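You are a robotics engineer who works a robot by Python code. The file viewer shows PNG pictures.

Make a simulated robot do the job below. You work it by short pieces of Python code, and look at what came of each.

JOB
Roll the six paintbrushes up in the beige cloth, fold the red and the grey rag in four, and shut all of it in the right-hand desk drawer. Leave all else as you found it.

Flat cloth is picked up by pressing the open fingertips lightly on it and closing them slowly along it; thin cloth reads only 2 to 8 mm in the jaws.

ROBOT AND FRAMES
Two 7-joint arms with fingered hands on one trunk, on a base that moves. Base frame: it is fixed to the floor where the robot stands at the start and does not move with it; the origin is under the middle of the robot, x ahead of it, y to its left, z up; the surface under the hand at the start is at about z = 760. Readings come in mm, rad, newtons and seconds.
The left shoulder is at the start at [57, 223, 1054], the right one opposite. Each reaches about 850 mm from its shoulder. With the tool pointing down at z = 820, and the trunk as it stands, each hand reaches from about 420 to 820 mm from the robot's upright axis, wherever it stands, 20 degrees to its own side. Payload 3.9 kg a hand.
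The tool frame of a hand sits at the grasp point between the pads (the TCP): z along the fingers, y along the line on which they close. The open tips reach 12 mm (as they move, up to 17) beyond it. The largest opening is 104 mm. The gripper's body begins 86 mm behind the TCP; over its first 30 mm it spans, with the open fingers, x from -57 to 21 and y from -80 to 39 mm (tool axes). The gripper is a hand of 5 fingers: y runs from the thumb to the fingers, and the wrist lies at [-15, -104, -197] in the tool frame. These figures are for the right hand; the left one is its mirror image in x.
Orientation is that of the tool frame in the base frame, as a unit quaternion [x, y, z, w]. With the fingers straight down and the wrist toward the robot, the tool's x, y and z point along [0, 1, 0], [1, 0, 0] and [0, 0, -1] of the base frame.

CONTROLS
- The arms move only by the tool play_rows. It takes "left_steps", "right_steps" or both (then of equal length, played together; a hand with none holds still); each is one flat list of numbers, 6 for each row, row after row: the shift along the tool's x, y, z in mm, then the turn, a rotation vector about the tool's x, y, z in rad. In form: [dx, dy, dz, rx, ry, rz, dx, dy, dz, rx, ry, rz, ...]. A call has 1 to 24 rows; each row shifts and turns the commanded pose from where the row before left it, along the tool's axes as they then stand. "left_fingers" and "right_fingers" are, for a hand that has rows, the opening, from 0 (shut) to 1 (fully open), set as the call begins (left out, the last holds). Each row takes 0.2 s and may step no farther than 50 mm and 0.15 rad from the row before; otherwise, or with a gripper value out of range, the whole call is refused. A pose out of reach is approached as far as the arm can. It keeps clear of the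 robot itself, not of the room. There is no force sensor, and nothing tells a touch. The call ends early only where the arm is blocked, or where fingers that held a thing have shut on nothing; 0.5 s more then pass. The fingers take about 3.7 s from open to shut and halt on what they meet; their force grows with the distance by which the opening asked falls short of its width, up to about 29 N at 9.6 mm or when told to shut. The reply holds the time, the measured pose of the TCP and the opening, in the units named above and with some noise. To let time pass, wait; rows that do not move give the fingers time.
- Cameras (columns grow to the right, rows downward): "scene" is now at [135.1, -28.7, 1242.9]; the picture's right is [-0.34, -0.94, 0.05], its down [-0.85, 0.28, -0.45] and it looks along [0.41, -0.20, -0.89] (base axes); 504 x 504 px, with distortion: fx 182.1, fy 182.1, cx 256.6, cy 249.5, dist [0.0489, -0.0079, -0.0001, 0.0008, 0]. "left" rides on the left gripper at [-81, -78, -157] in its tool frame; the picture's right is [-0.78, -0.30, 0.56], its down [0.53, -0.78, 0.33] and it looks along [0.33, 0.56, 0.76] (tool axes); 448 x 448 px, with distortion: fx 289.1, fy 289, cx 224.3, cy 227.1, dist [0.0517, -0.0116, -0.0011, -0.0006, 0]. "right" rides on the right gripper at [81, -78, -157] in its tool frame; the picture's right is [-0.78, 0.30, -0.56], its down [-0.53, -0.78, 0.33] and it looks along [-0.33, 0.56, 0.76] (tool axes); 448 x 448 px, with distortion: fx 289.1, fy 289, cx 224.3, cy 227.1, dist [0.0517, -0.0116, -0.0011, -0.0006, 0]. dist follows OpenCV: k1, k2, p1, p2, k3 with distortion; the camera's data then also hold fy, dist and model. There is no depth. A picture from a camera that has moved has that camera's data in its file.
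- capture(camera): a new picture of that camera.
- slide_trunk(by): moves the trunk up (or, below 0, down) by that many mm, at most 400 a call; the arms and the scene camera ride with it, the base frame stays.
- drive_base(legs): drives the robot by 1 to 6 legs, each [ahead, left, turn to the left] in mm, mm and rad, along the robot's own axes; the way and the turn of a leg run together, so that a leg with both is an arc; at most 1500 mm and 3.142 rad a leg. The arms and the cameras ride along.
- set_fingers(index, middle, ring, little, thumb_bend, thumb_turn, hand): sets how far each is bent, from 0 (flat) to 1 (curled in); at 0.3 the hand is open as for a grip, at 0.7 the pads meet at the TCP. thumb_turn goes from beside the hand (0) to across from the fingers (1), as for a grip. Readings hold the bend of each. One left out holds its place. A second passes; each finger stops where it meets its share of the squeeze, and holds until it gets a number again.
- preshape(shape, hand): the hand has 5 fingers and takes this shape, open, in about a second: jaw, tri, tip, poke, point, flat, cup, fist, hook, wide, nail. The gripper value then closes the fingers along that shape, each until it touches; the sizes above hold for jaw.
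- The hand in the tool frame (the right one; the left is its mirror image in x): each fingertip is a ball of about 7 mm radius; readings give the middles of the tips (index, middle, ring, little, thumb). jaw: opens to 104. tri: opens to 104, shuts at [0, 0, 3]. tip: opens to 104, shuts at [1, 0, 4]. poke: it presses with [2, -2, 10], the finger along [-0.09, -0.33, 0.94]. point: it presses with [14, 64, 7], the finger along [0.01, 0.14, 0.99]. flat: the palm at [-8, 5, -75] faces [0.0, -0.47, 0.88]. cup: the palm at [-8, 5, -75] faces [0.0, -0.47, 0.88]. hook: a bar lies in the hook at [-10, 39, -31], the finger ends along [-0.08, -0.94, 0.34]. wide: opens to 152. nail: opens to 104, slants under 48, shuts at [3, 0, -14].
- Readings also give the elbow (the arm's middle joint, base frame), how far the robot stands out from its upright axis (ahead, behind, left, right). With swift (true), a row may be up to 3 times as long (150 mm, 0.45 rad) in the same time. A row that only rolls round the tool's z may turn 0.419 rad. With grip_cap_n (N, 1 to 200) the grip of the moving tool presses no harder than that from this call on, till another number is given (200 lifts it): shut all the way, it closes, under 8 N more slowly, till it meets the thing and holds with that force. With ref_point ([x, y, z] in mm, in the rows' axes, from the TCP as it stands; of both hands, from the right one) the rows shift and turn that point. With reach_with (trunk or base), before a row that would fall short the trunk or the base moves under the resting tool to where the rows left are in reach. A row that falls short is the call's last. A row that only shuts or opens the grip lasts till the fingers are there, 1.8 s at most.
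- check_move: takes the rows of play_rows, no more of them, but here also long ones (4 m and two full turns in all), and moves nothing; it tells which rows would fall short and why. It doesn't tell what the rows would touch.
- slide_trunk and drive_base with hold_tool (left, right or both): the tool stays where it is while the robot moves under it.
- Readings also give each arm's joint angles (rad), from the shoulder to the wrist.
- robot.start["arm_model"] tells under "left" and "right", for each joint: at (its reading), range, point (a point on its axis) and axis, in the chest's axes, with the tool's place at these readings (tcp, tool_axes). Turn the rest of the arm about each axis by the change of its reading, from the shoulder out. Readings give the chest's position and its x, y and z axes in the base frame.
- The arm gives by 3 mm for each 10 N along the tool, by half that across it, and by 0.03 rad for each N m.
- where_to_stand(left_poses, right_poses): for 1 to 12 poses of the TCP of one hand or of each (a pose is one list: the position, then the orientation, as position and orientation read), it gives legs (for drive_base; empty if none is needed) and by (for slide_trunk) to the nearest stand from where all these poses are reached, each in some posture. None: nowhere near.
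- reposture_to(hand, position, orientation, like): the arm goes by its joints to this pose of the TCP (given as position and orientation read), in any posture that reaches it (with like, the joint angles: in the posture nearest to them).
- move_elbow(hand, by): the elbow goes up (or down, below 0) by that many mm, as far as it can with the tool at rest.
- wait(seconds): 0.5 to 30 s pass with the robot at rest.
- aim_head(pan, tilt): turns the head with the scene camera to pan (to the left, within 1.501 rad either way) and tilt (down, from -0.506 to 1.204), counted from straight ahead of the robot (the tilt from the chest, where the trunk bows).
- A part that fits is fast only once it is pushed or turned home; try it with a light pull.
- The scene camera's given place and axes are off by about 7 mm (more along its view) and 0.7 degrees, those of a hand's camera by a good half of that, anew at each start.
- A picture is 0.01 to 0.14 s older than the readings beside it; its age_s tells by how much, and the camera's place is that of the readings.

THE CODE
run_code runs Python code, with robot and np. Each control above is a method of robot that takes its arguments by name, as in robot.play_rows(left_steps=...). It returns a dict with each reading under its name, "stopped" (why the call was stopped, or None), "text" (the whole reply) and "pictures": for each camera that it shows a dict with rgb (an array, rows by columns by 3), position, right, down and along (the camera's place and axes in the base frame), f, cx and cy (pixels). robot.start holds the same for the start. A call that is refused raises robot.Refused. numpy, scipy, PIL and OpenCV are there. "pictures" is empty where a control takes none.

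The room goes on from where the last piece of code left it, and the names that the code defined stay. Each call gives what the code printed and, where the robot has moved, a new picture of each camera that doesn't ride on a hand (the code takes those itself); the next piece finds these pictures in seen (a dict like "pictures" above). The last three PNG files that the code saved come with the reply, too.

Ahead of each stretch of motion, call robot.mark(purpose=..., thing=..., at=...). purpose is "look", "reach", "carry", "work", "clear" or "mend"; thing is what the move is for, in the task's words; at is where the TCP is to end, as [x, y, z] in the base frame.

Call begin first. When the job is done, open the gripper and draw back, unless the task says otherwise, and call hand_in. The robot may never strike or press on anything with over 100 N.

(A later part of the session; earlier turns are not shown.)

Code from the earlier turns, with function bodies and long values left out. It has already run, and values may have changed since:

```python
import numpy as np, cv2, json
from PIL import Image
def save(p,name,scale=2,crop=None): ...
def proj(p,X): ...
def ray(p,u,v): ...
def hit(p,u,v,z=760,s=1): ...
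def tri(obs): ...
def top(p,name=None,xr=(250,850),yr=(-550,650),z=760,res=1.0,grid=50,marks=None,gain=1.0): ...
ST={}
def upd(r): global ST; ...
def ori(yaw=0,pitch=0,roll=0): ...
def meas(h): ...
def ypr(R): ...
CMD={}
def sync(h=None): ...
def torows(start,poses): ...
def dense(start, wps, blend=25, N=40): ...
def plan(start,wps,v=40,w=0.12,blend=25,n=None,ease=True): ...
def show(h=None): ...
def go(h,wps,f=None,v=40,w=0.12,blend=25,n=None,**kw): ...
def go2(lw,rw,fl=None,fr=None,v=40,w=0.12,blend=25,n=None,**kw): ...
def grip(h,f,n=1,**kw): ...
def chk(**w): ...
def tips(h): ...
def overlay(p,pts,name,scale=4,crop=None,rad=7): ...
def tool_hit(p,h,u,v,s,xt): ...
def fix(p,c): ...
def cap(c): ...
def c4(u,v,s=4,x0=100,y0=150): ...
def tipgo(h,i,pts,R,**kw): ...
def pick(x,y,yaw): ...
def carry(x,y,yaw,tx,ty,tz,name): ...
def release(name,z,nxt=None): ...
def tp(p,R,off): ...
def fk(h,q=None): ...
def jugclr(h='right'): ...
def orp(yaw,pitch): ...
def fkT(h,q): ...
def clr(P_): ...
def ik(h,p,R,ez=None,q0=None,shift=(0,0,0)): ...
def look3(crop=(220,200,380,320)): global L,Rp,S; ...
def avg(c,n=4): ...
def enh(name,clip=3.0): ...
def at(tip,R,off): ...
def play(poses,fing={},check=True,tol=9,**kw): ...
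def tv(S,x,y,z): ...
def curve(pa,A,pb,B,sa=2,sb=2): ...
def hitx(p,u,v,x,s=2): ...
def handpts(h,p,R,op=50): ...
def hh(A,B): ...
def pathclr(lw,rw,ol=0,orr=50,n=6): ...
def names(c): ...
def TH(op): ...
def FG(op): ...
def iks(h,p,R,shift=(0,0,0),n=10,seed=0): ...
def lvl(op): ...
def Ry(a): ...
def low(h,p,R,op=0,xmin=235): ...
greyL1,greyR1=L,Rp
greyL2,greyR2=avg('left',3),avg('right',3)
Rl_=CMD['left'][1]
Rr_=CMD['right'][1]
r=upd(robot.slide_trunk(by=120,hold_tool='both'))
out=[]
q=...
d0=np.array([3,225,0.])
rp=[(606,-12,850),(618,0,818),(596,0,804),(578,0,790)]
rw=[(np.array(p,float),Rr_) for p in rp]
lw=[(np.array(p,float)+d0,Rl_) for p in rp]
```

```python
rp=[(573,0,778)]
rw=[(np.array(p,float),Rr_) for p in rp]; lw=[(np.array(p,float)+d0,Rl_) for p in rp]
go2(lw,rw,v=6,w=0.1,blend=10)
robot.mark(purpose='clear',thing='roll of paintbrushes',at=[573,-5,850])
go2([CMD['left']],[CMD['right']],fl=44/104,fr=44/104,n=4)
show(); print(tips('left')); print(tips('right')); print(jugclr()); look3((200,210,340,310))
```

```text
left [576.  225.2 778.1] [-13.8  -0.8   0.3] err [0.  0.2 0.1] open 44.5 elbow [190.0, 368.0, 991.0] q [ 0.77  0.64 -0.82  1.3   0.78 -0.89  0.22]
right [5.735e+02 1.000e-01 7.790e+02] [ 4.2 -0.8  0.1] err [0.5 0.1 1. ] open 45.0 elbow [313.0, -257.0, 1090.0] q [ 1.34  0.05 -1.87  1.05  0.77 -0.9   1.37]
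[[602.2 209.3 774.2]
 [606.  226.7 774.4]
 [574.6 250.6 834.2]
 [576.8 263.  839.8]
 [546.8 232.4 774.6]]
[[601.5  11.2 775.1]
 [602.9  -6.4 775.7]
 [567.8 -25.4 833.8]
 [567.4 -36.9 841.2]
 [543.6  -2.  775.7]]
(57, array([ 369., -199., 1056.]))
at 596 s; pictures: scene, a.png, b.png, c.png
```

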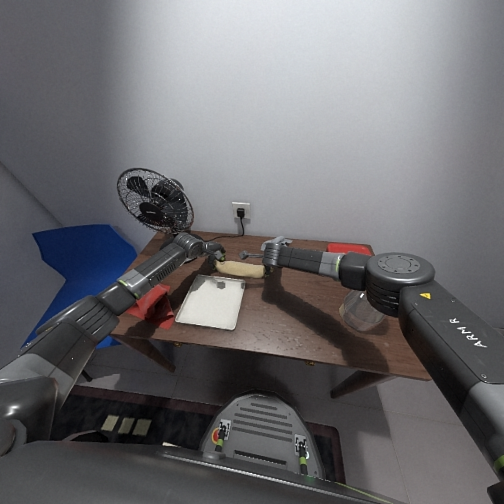

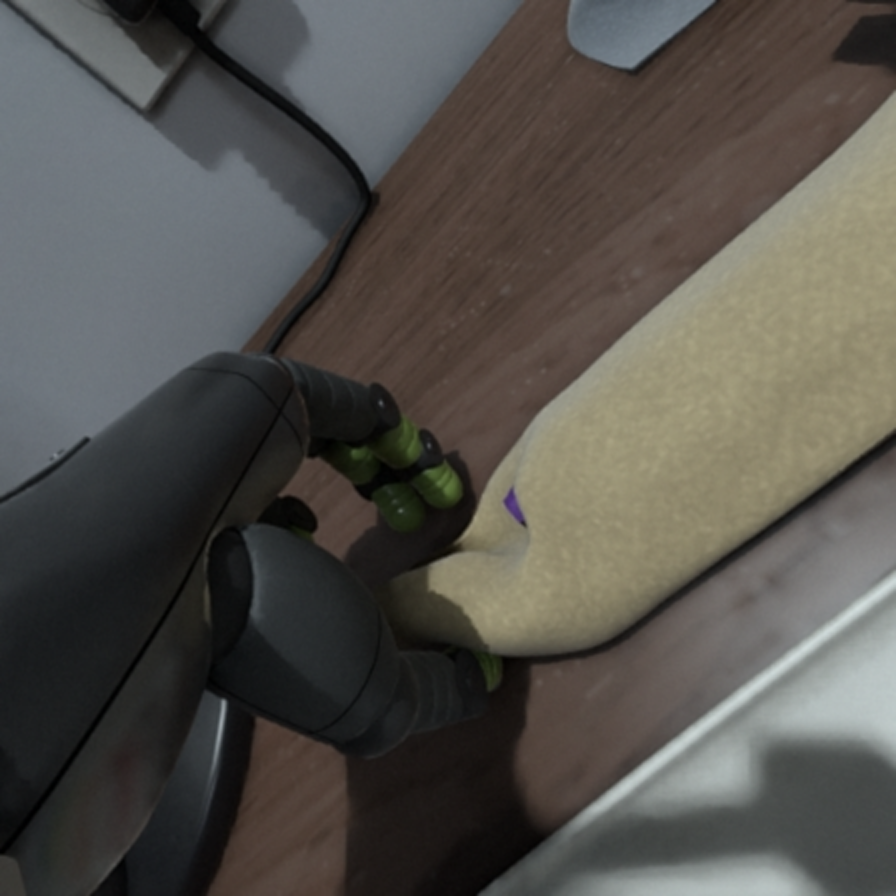

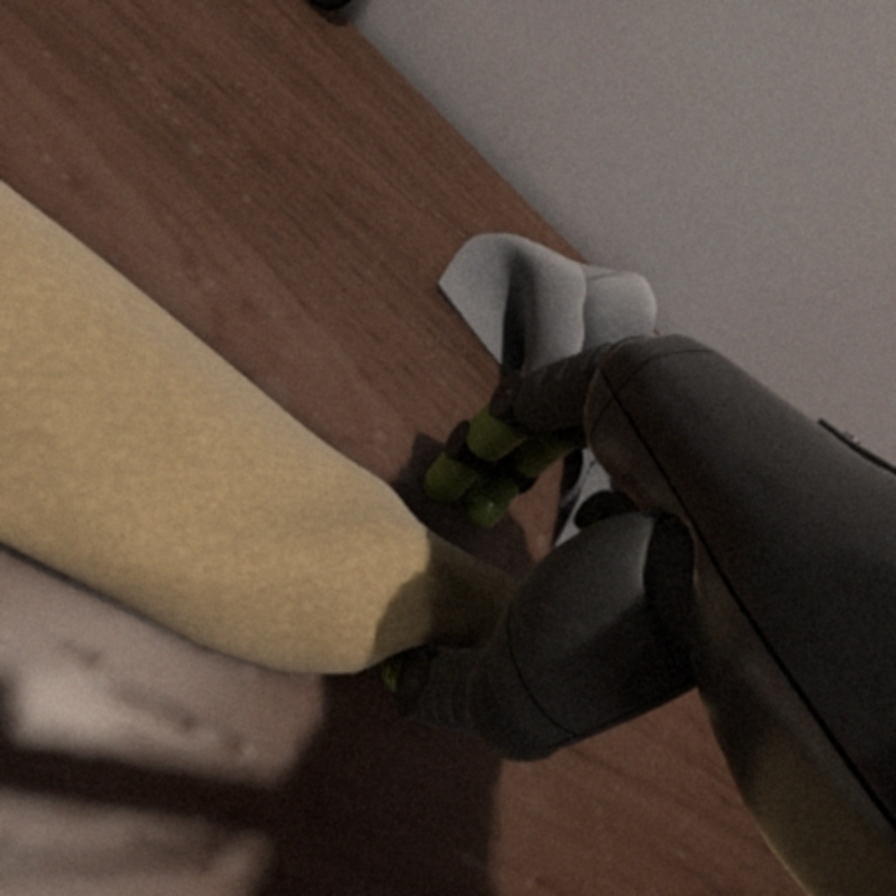

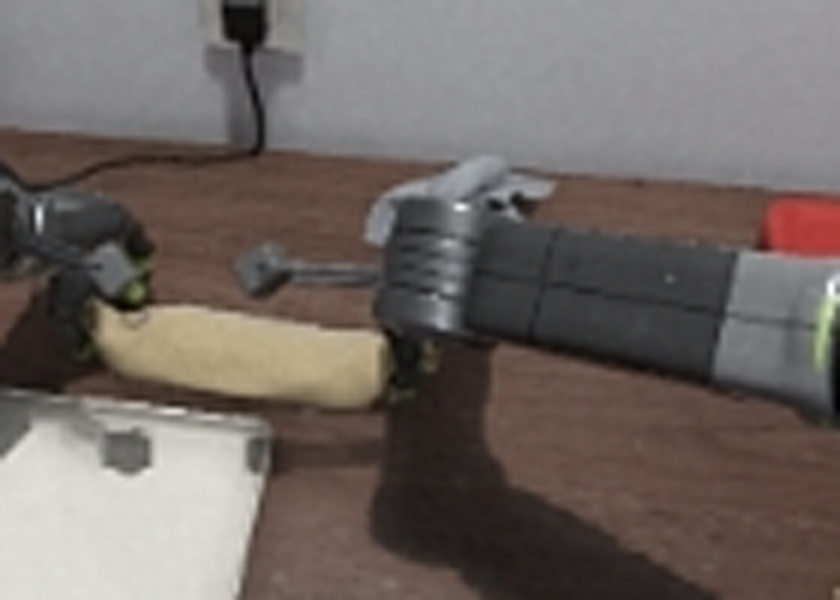

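```python
lw=[(np.array([574,236,790.]),Rl_),(np.array([585,228,830.]),Rl_),(np.array([650,130,850.]),ori(-14,0))]
rw=[(np.array([571,-12,790.]),Rr_),(np.array([578,-30,830.]),Rr_),(np.array([640,-115,850.]),ori(4,0))]
c=pathclr(lw,rw,44,44); print(c); assert min(c)>15
q=None
for p,R in rw:
    q,e,P_=ik('right',p,R,q0=q); print(round(e,1),clr(P_))
robot.mark(purpose='reach',thing='grey rag',at=[640,-115,850])
go2(lw,rw,v=[8,16,30],w=0.1,blend=15)
show(); print(jugclr())
greyL3,greyR3=avg('left',4),avg('right',4); greyS3=avg('scene',4)
save(greyL3,'a.png',2); save(greyR3,'b.png',2); save(greyS3,'c.png',6,(200,210,340,310))
```

```text
[43, 47, 52, 57, 61, 63, 65, 67, 69, 71, 68, 66, 63, 61, 58]
0.0 59
0.0 76
0.0 69
left [649.9 129.6 850.7] [-13.9  -0.   -0.2] err [-0.1 -0.4  0.7] open 44.5 elbow [270.0, 285.0, 1030.0] q [ 1.05  0.36 -0.87  1.02  0.74 -1.03  0.24]
right [ 640.3 -115.   850.9] [ 3.9 -0.2 -0. ] err [0.3 0.  0.9] open 45.0 elbow [317.0, -328.0, 1136.0] q [ 1.47  0.26 -1.82  1.04  1.03 -0.83  1.02]
(65, array([ 453., -224., 1082.]))
at 598 s; pictures: scene, a.png, b.png, c.png
```

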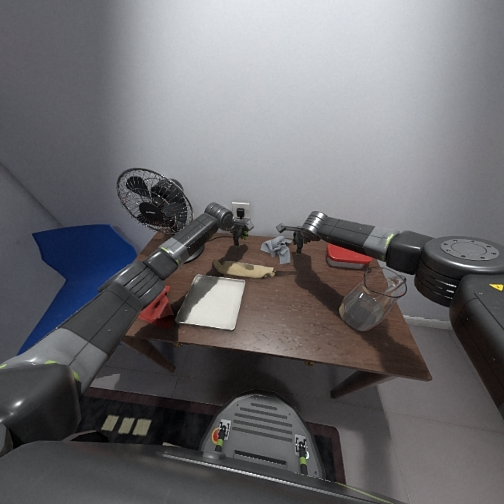

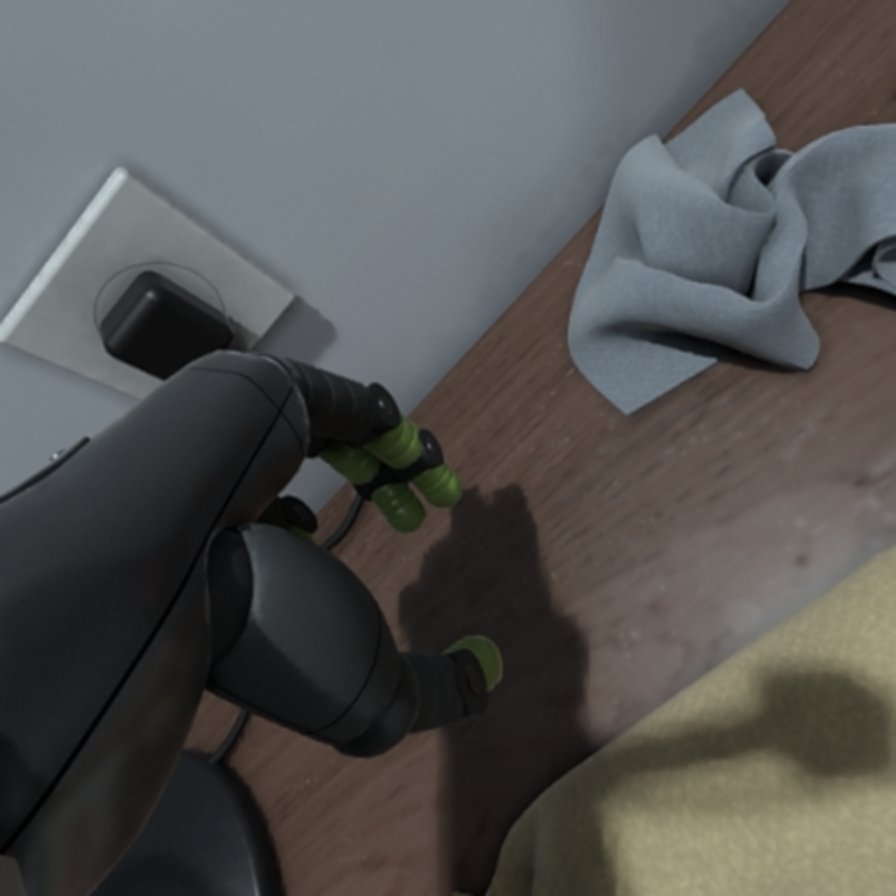

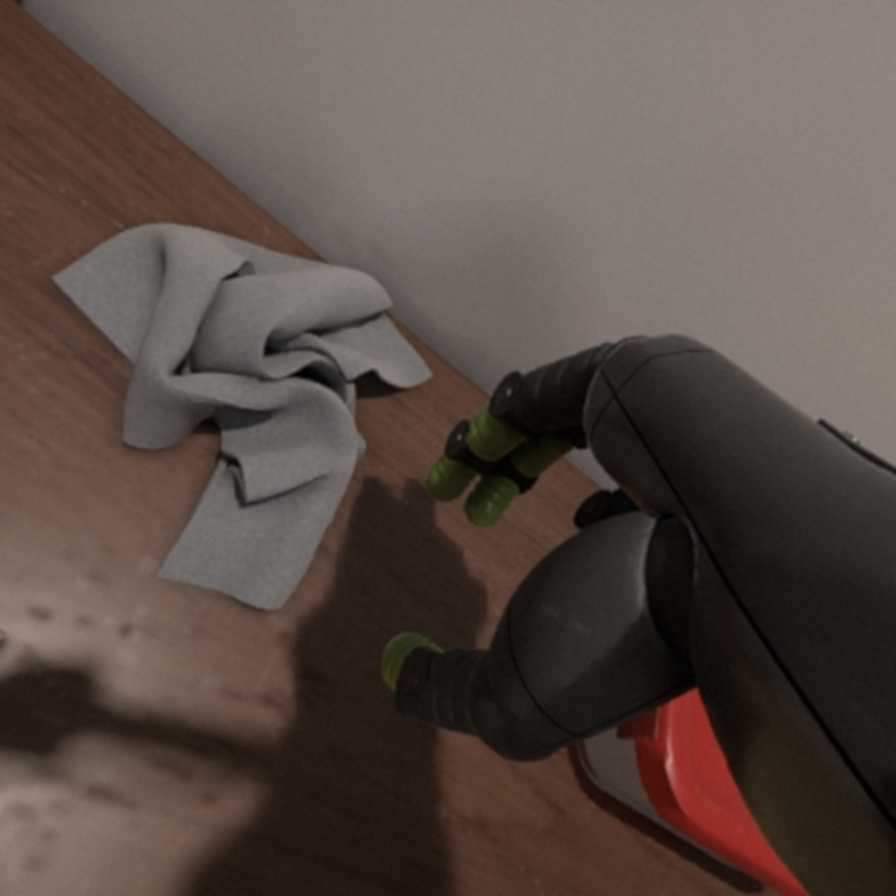

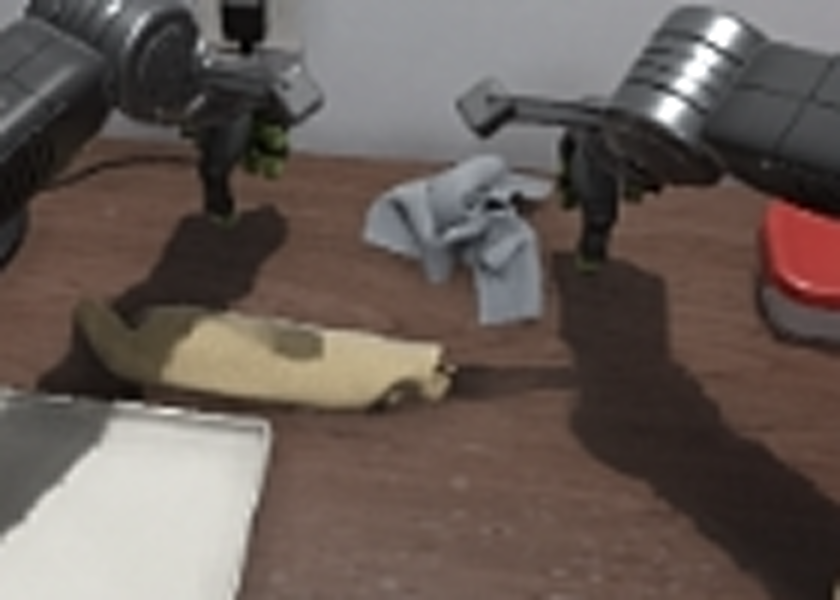

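```python
top(greyL3,'a.png',(590,820),(-140,90),z=772,res=0.23,grid=0); enh('a.png',2.5)
top(greyR3,'b.png',(590,820),(-140,90),z=772,res=0.23,grid=0); enh('b.png',2.5)
top(greyR2,'c.png',(590,820),(-140,90),z=772,res=0.23,grid=0); enh('c.png',2.5)
```

```text
at 598 s; pictures: a.png, b.png, c.png
```

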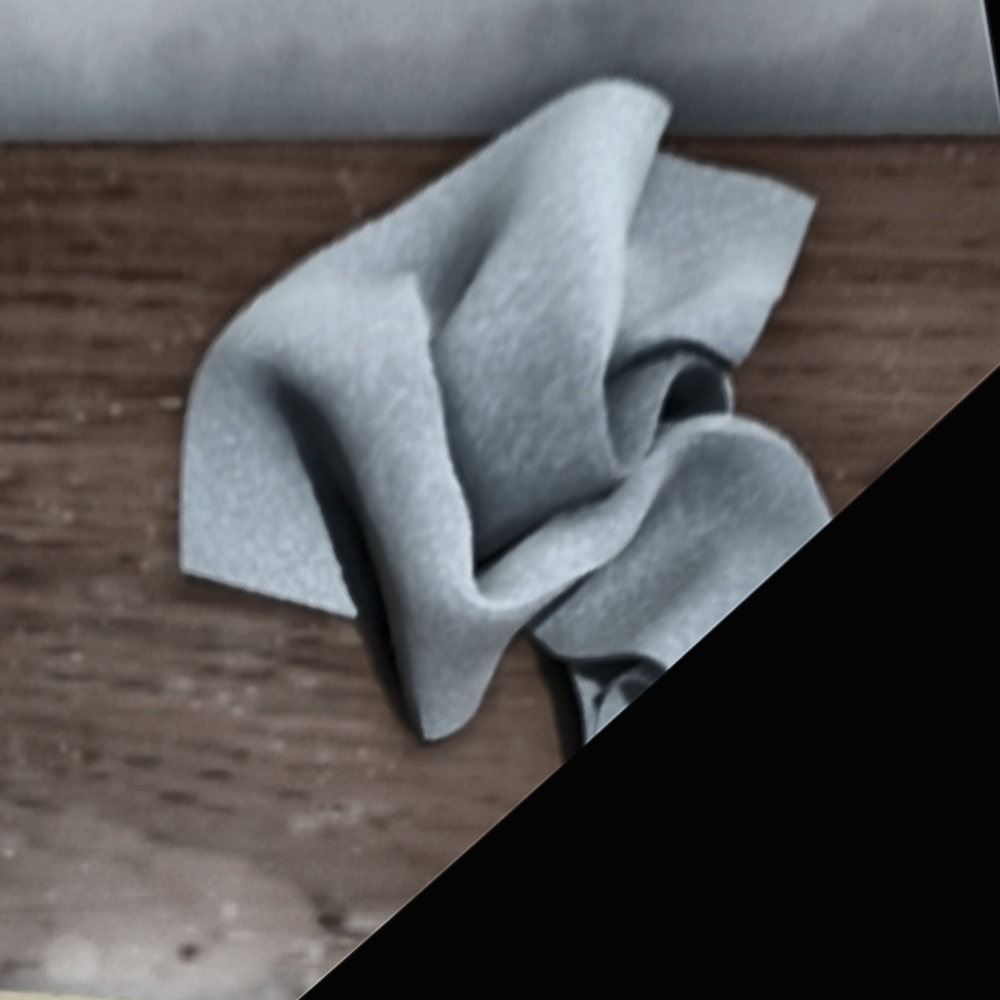

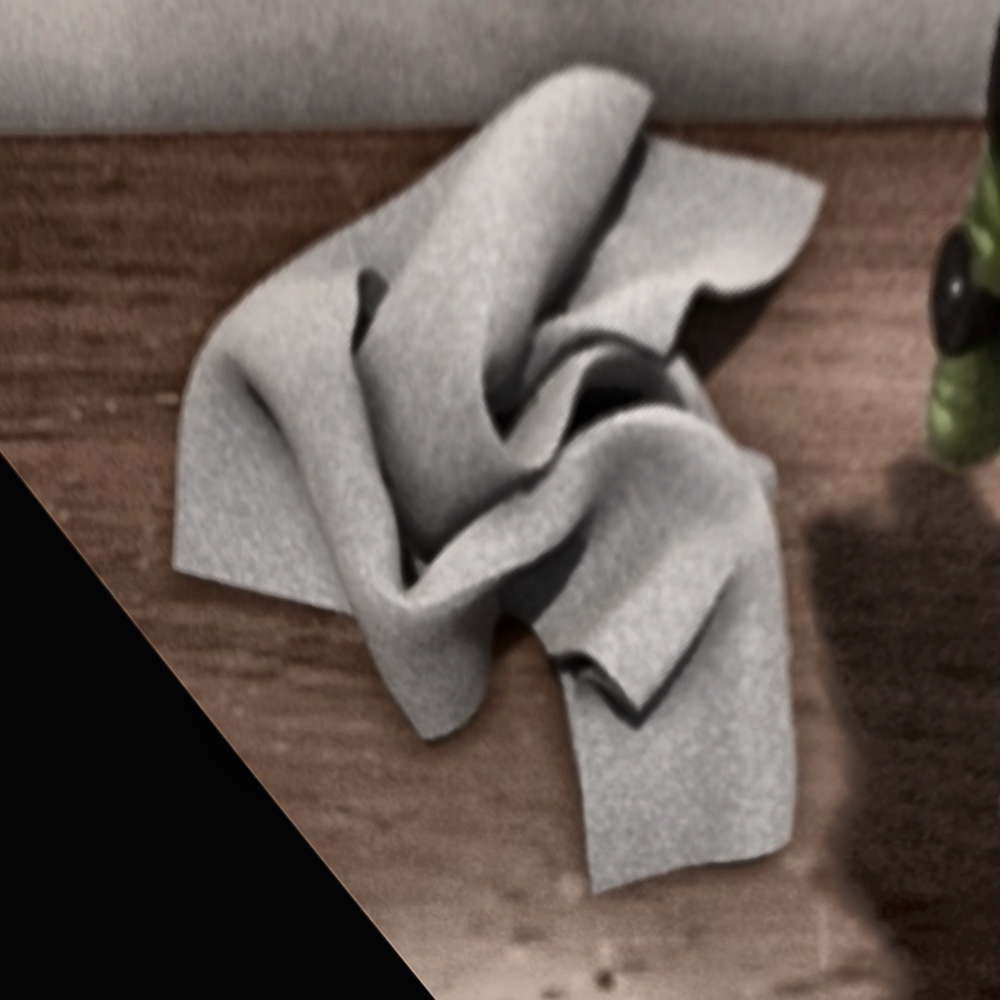

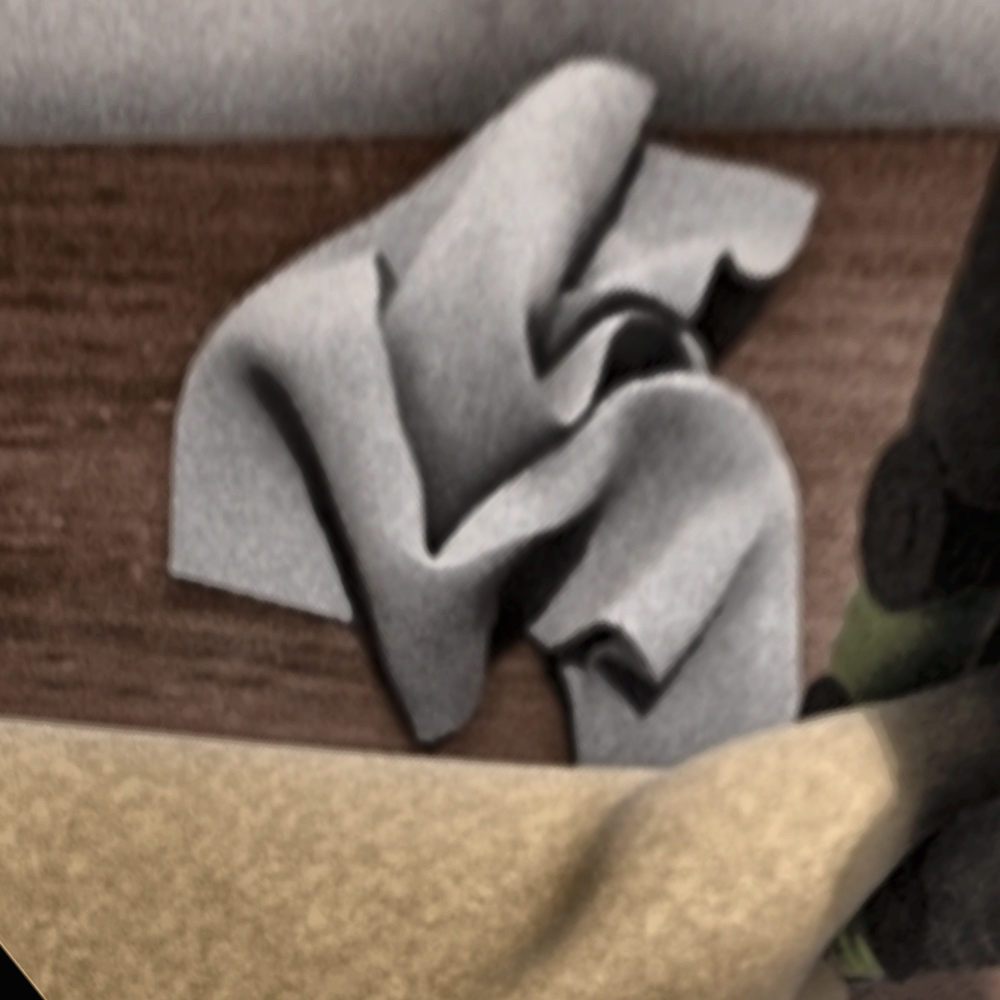

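```python
def tritop(obs,xr,yr,z,res):
    A=np.zeros((3,3));b=np.zeros(3);rs=[]
    for p,u,v in obs:
        X=np.array([xr[1]-v*res,yr[1]-u*res,z]); d=X-p['position']; d/=np.linalg.norm(d)
        M=np.eye(3)-np.outer(d,d); A+=M; b+=M@p['position']; rs.append((M,p['position']))
    X=np.linalg.solve(A,b); return X.round(1),[round(float(np.linalg.norm(M@(X-o))),1) for M,o in rs]
a=((590,820),(-140,90),772,0.23)
for p in (greyL3,greyR3,greyR2,greyL2): print(p['position'].round())
print('A',tritop([(greyL3,182,572),(greyR3,175,568),(greyR2,170,575)],*a))
print('B',tritop([(greyL3,816,200),(greyR3,825,187),(greyR2,820,192)],*a))
print('lobe',tritop([(greyL3,425,740),(greyR3,428,740),(greyR2,428,745)],*a))
print('peak',tritop([(greyL3,413,272),(greyR3,362,268),(greyR2,378,253)],*a))
print('V',tritop([(greyL3,478,575),(greyR3,408,595),(greyR2,435,555)],*a))
print('back top',tritop([(greyL3,671,107),(greyR3,652,95),(greyR2,656,90)],*a))
print('pleat tip',tritop([(greyR3,640,712),(greyR2,657,682)],*a))
top(greyR1,'a.png',(590,820),(-140,90),z=772,res=0.23,grid=0); enh('a.png',2.5)
top(greyL1,'b.png',(590,820),(-140,90),z=772,res=0.23,grid=0); enh('b.png',2.5)
top(greyL2,'c.png',(590,820),(-140,90),z=772,res=0.23,grid=0); enh('c.png',2.5)
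```

```text
[ 556.   65. 1005.]
[ 561.  -38. 1007.]
[ 500.    4. 1017.]
[ 488.   87. 1015.]
A (array([687.2,  49.2, 774.1]), [0.9, 1.0, 1.6])
B (array([777.8, -99.8, 769.8]), [1.3, 1.0, 0.5])
lobe (array([650.6,  -8.4, 769.5]), [0.2, 0.3, 0.4])
peak (array([737.7,   2.5, 795.3]), [0.5, 0.9, 0.9])
V (array([668.4,  -8.3, 803.1]), [1.6, 1.2, 0.4])
back top (array([785.7, -58.5, 783. ]), [1.1, 1.0, 0.5])
pleat tip (array([646.5, -54.9, 796.6]), [0.4, 0.4])
at 598 s; pictures: a.png, b.png, c.png
```

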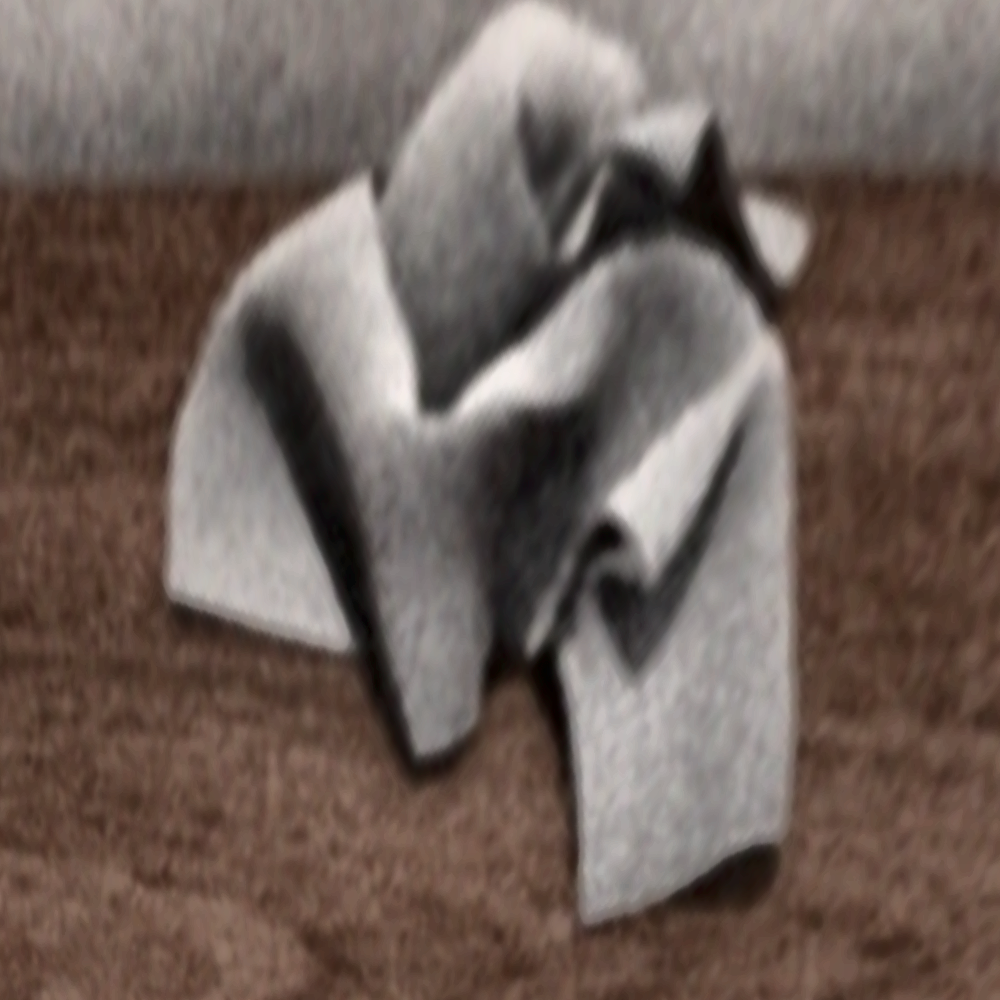

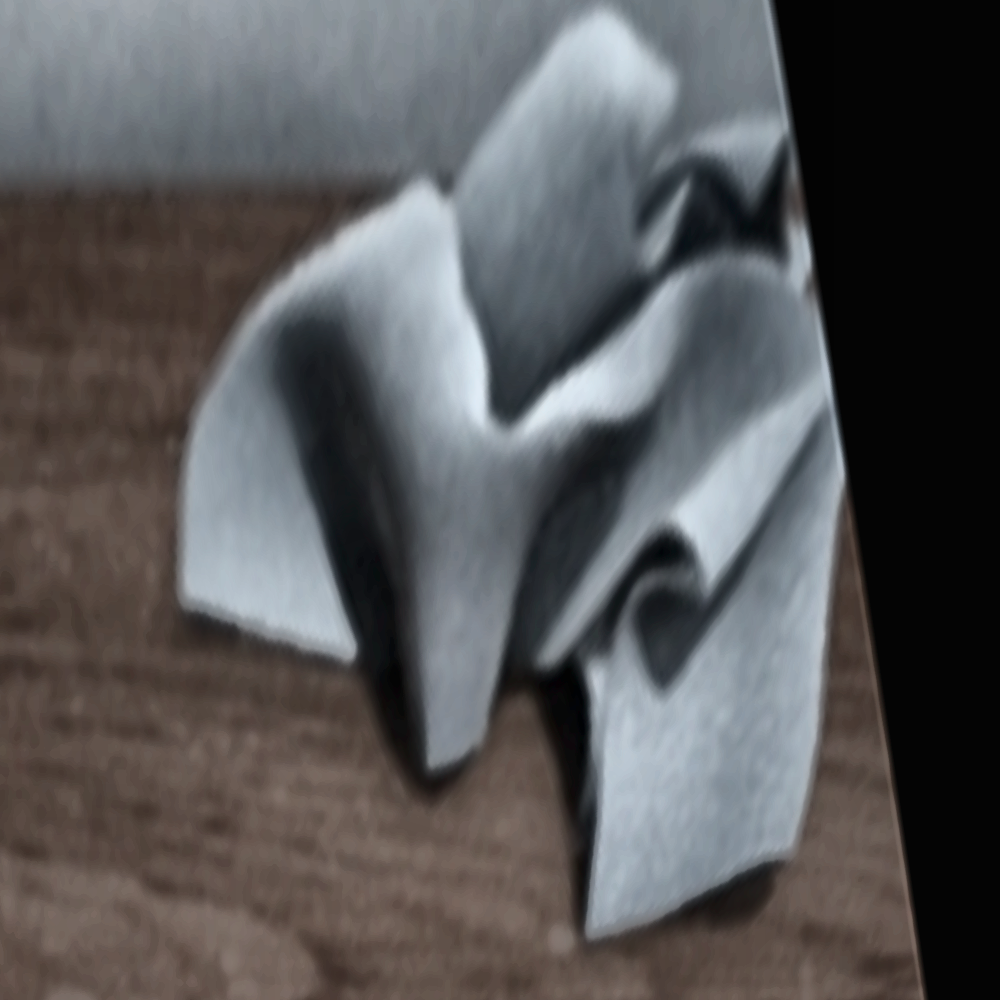

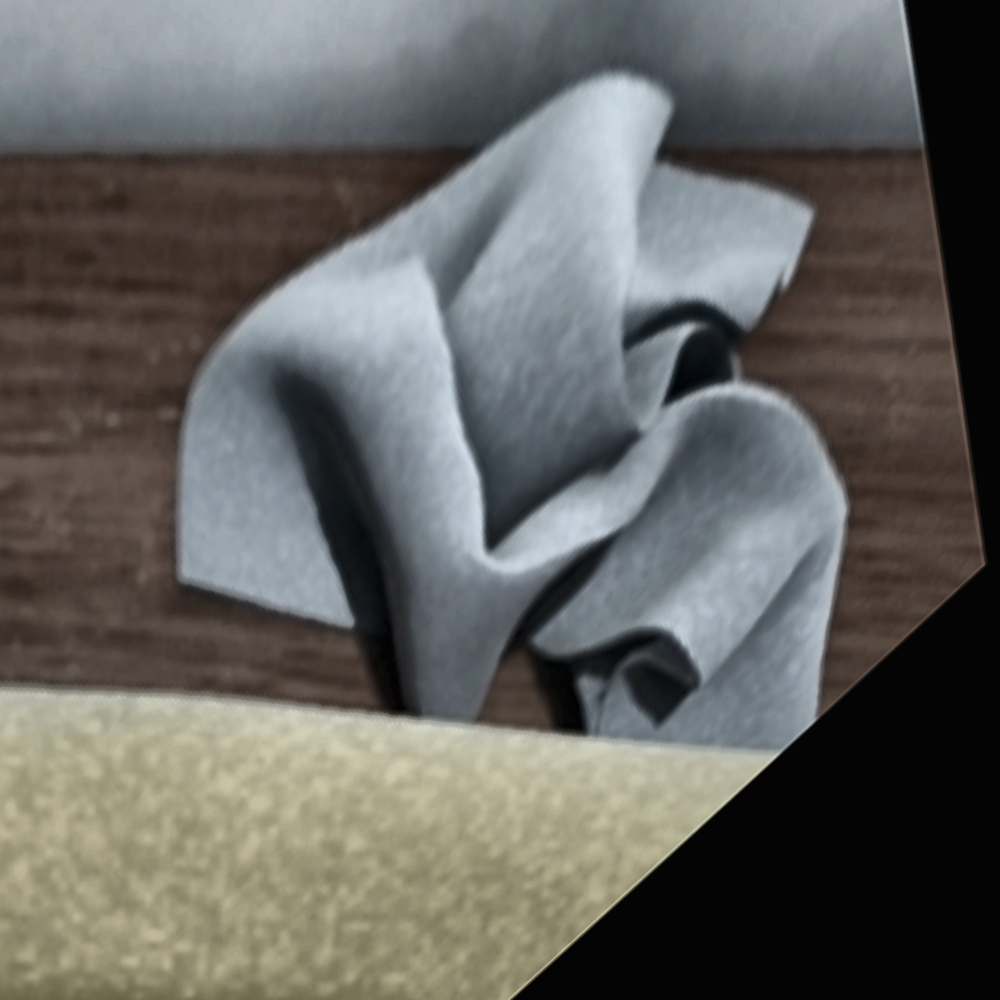

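```python
def zoomat(p,X,name,half=30,scale=14,gam=0.6):
    uv=proj(p,np.array(X,float)); u,v=int(uv[0]),int(uv[1])
    x0,y0=max(0,u-half),max(0,v-half); im=p['rgb'][y0:v+half,x0:u+half].astype(float)/255
    im=(np.clip(im/im.max(),0,1)**gam*255).astype(np.uint8)
    Image.fromarray(cv2.resize(im,None,fx=scale,fy=scale,interpolation=cv2.INTER_CUBIC)).save(name); return x0,y0,scale
print(zoomat(greyL1,(640,-70,775),'a.png',32,14)); print(zoomat(greyR1,(640,-70,775),'b.png',32,14)); print(zoomat(greyR3,(655,-70,775),'c.png',64,7))
print('Cl',tritop([(greyR3,595,891),(greyR1,585,922),(greyL1,587,938)],*a))
print('Cr',tritop([(greyR3,790,845),(greyR1,783,838),(greyL1,793,860)],*a))
print('A',tritop([(greyL3,182,572),(greyR3,175,568),(greyR1,170,597),(greyL1,183,607)],*a))
```

```text
(247, 0, 14)
(220, 99, 14)
(72, 195, 7)
Cl (array([616.1, -47.4, 764.8]), [0.6, 1.8, 2.3])
Cr (array([625.2, -91.5, 771.9]), [0.5, 2.2, 2.4])
A (array([690.1,  49.4, 767.9]), [1.6, 2.0, 2.4, 2.8])
at 598 s; pictures: a.png, b.png, c.png
```

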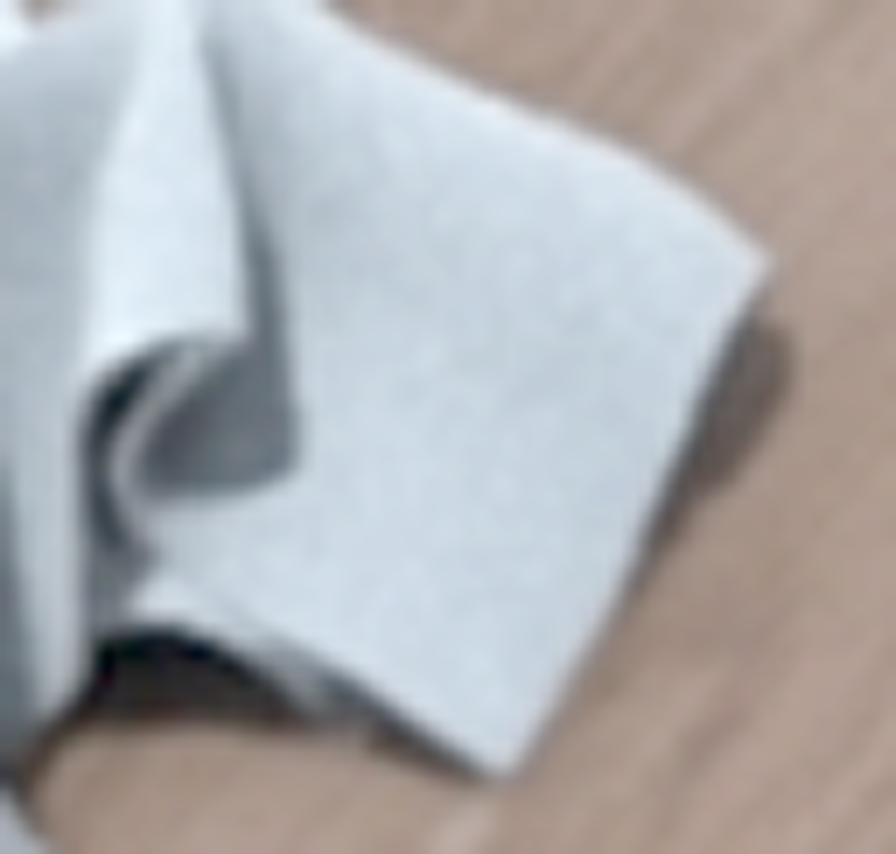

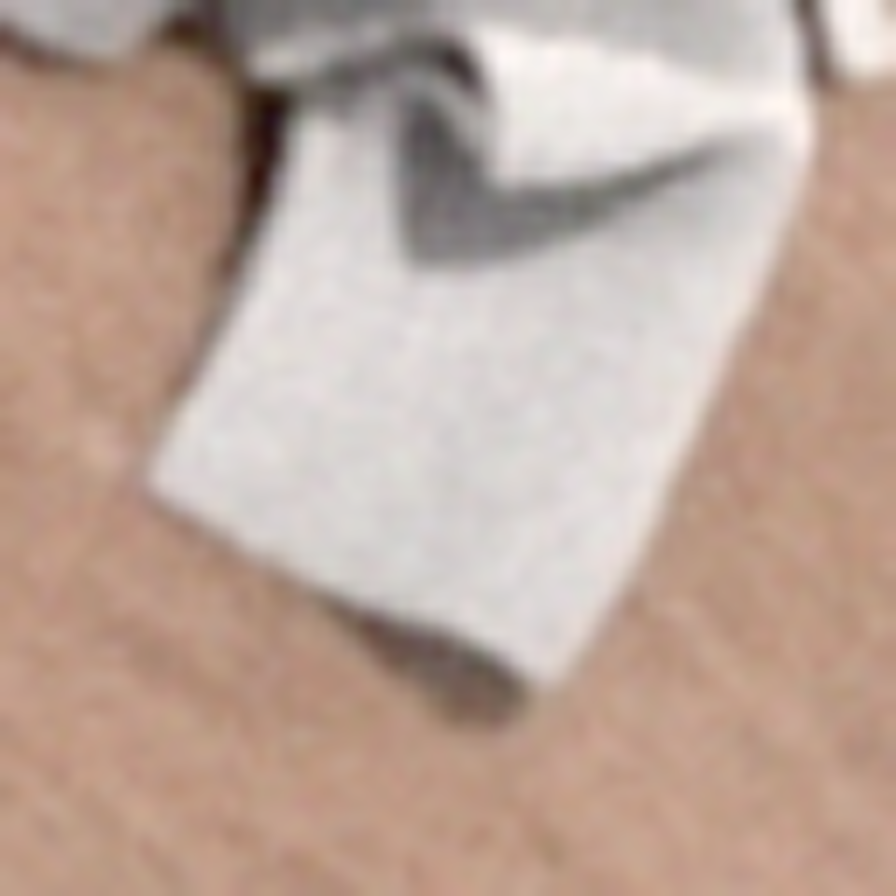

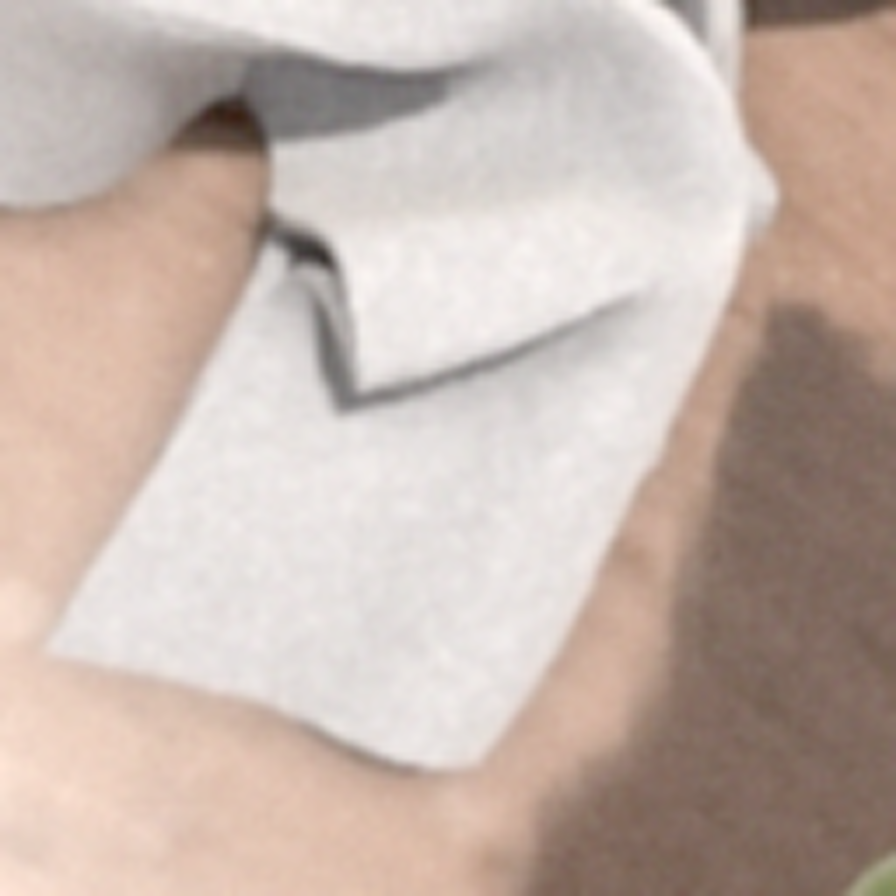

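```python
for yaw in (0,15,30):
    R=ori(yaw,-1.5); p=np.array([716,42,771.5])
    for sh in [(0,0,0),(40,0,0),(20,0,-60),(37,0,-120)]:
        q,e,P_=ik('left',p,R,shift=sh); print(yaw,sh,round(e,1),q.round(2),P_[3].round())
chk(left=[([716,42,771.5],ori(30,-1.5))])
print(ST['stands out'],ST['robot x, y, heading'])
```

```text
0 (0, 0, 0) 18.1 [ 1.23 -0.14 -1.17  0.13  0.77 -0.6   0.47] [ 308.  122. 1071.]
0 (40, 0, 0) 0.0 [ 1.08  0.02 -0.97  0.59  0.43 -0.83  0.64] [ 334.  176. 1026.]
0 (20, 0, -60) 0.0 [ 1.18  0.01 -0.96  0.58  0.5  -0.92  0.58] [329. 175. 997.]
0 (37, 0, -120) 0.0 [ 1.18  0.12 -0.93  0.89  0.49 -1.15  0.64] [346. 209. 938.]
15 (0, 0, 0) 23.4 [ 1.22 -0.19 -0.95  0.13  0.31 -0.72  0.87] [ 305.  108. 1072.]
15 (40, 0, 0) 0.0 [ 1.12 -0.06 -1.03  0.48  0.3  -0.92  0.98] [ 338.  150. 1038.]
15 (20, 0, -60) 0.0 [ 1.22 -0.06 -1.02  0.48  0.38 -1.    0.9 ] [ 331.  149. 1009.]
15 (37, 0, -120) 0.0 [ 1.21  0.05 -0.96  0.83  0.35 -1.25  0.92] [349. 187. 944.]
30 (0, 0, 0) 35.1 [ 1.21 -0.23 -0.77  0.13 -0.   -0.86  1.18] [ 302.   97. 1073.]
30 (40, 0, 0) 3.7 [ 1.22 -0.24 -1.18  0.13  0.37 -0.91  1.23] [ 339.   91. 1070.]
30 (20, 0, -60) 4.1 [ 1.32 -0.24 -1.14  0.13  0.42 -0.98  1.14] [ 329.   91. 1041.]
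30 (37, 0, -120) 0.0 [ 1.26 -0.04 -1.    0.67  0.29 -1.34  1.17] [353. 156. 961.]
left hand would fall short: row 1 (row 1: the arm is stretched; short by 44.0 mm and 0.244 rad; the last pose is in reach with the trunk moved by -200.0 mm; with reach_with the robot looks for a place from which the rows are in reach)
left fingertips at the last pose, as now bent (base frame): [[746.0, 49.0, 769.0], [737.0, 65.0, 769.0], [696.0, 60.0, 828.0], [689.0, 70.0, 834.0], [690.0, 27.0, 768.0]]
[740.0, 370.0, 400.0, 360.0] [-19.7, -40.0, -0.003]
at 598 s; pictures: scene
```

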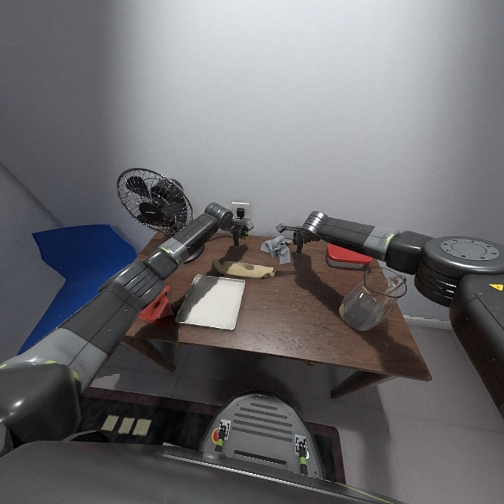

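```python
RA=ori(25,-1.6)
lw=[(np.array([668,85,845.]),ori(5,-1)),(np.array([678,55,835.]),ori(16,-1.6))]
rw=[(np.array([590,-150,930.]),ori(6,-12)),(np.array([540,-190,1010.]),ori(10,-25))]
c=pathclr(lw,rw,44,44); print(c); assert min(c)>25
q=None
for p,R in rw:
    q,e,P_=ik('right',p,R,q0=q); print(round(e,1),clr(P_),P_[3].round(),q.round(2))
q,e,P_=ik('right',*rw[-1],q0=q,shift=(37,0,-120)); print(round(e,1),clr(P_),P_[3].round(),P_[5].round(),q.round(2))
chk(left=lw,right=rw)
```

```text
[54, 59, 70, 87, 101, 101, 101, 104, 107, 115]
0.0 90 [ 288. -428. 1165.] [ 1.56  0.6  -1.75  1.65  0.67 -0.97  1.31]
0.0 100 [ 228. -502. 1180.] [ 1.61  0.89 -1.69  2.04  0.45 -1.    1.38]
0.0 100 [ 247. -512. 1115.] [ 367. -236. 1145.] [ 1.86  0.94 -1.57  2.15  0.82 -1.16  1.23]
every row is in reach
left fingertips at the last pose, as now bent (base frame): [[709.0, 55.0, 833.0], [704.0, 72.0, 833.0], [663.0, 77.0, 892.0], [659.0, 88.0, 898.0], [650.0, 47.0, 832.0]]
right fingertips at the last pose, as now bent (base frame): [[566.0, -176.0, 1019.0], [569.0, -194.0, 1019.0], [515.0, -219.0, 1058.0], [513.0, -231.0, 1064.0], [514.0, -194.0, 995.0]]
at 598 s; pictures: scene
```

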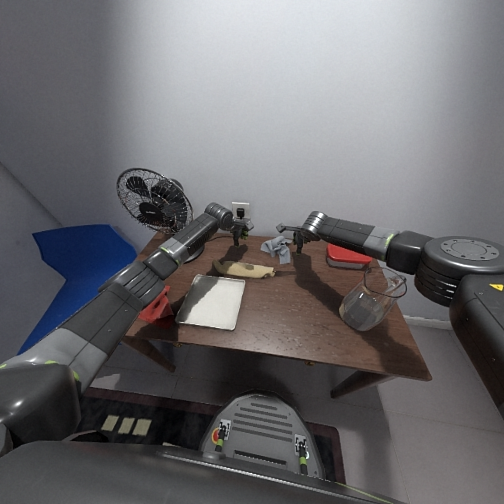

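```python
rw=[(np.array([600,-150,920.]),ori(6,-10)),(np.array([560,-175,980.]),ori(10,-20))]
c=pathclr(lw,rw,44,44); assert min(c)>25
robot.mark(purpose='reach',thing='grey rag',at=[718,42,772])
go2(lw,rw,fl=40/104,v=30,w=0.1,blend=20)
print(jugclr())
r=upd(robot.slide_trunk(by=-130,hold_tool='both')); print(r['stopped'],ST['chest position']); show(); sync(); print(jugclr())
chk(left=[([718.5,42.5,771.5],RA)])
La=avg('left',3); save(La,'a.png',2)
top(La,'b.png',(640,800),(-40,120),z=772,res=0.2,grid=10,marks=[(694,31),(747,46),(739,62)])
```

```text
(64, array([ 490., -195., 1049.]))
None [3.0, -39.8, 1055.2]
left [678.7  54.7 837.2] [16.  -1.5 -0.1] err [ 0.7 -0.3  2.2] open 41.0 elbow [344.0, 221.0, 929.0] q [ 1.35  0.16 -0.86  1.18  0.35 -1.55  0.92]
right [ 559.9 -174.9  981.6] [  9.7 -20.1   0.1] err [-0.1  0.1  1.6] open 45.0 elbow [265.0, -490.0, 1112.0] q [ 2.05  0.83 -1.66  2.02  0.9  -1.14  1.22]
(64, array([ 490., -196., 1050.]))
every row is in reach
left fingertips at the last pose, as now bent (base frame): [[747.0, 46.0, 767.0], [739.0, 63.0, 767.0], [700.0, 62.0, 826.0], [694.0, 72.0, 832.0], [693.0, 31.0, 766.0]]
at 603 s; pictures: scene, a.png, b.png
```

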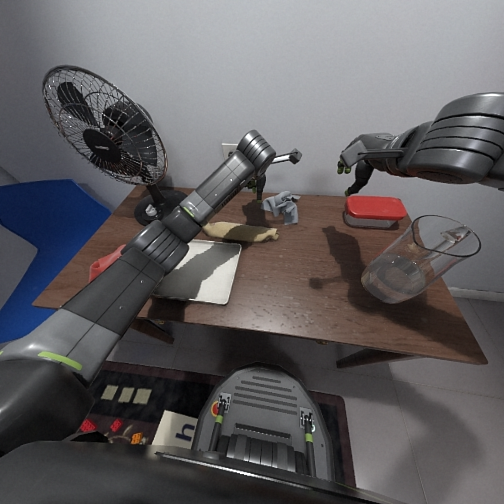

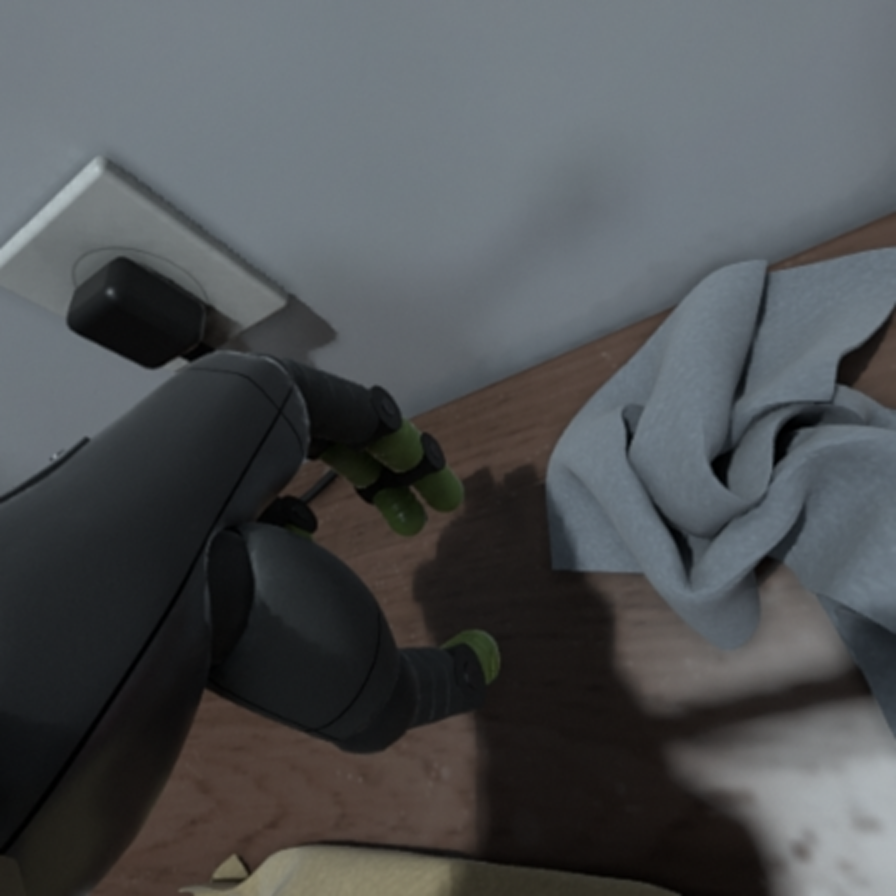

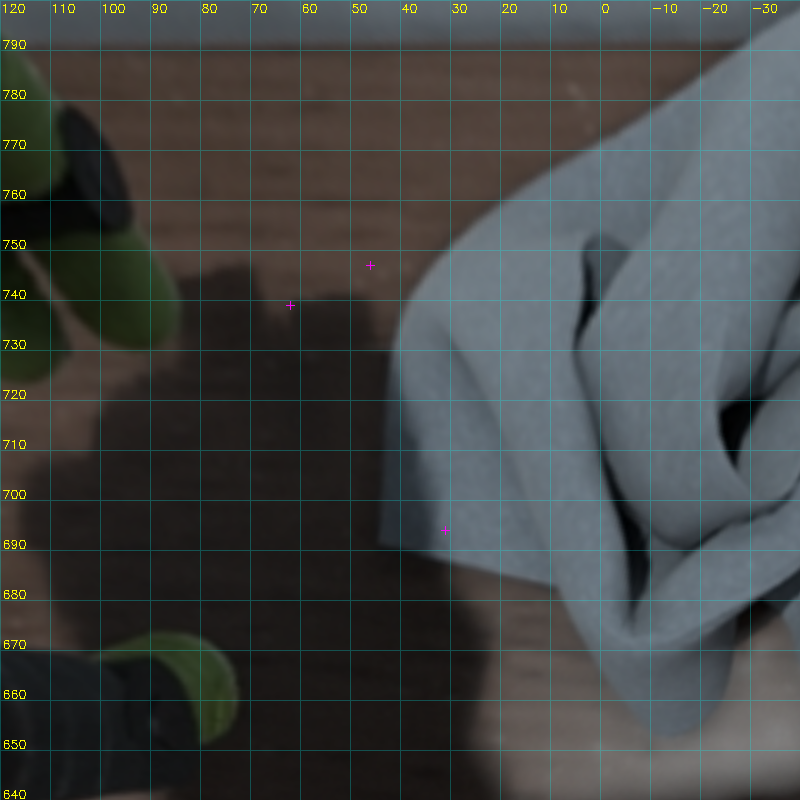

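```python
go('left',[(np.array([718,42,812.]),RA),(np.array([723.5,40.5,795.]),RA),(np.array([723.5,40.5,771.6]),RA)],v=[18,10,5],w=0.1,blend=8)
show('left'); print(tips('left'))
La=avg('left',2); save(La,'a.png',4,(140,180,340,380)); enh('a.png',2)
```

```text
left [723.5  40.4 773. ] [25.  -1.6 -0.1] err [ 0.  -0.1  1.4] open 41.0 elbow [354.0, 161.0, 954.0] q [ 1.44 -0.02 -1.04  0.67  0.37 -1.29  1.08]
[[752.4  44.4 769.7]
 [744.3  59.9 769. ]
 [705.6  59.3 828.9]
 [699.5  70.4 834.3]
 [698.2  28.2 769.1]]
at 606 s; pictures: scene, a.png
```

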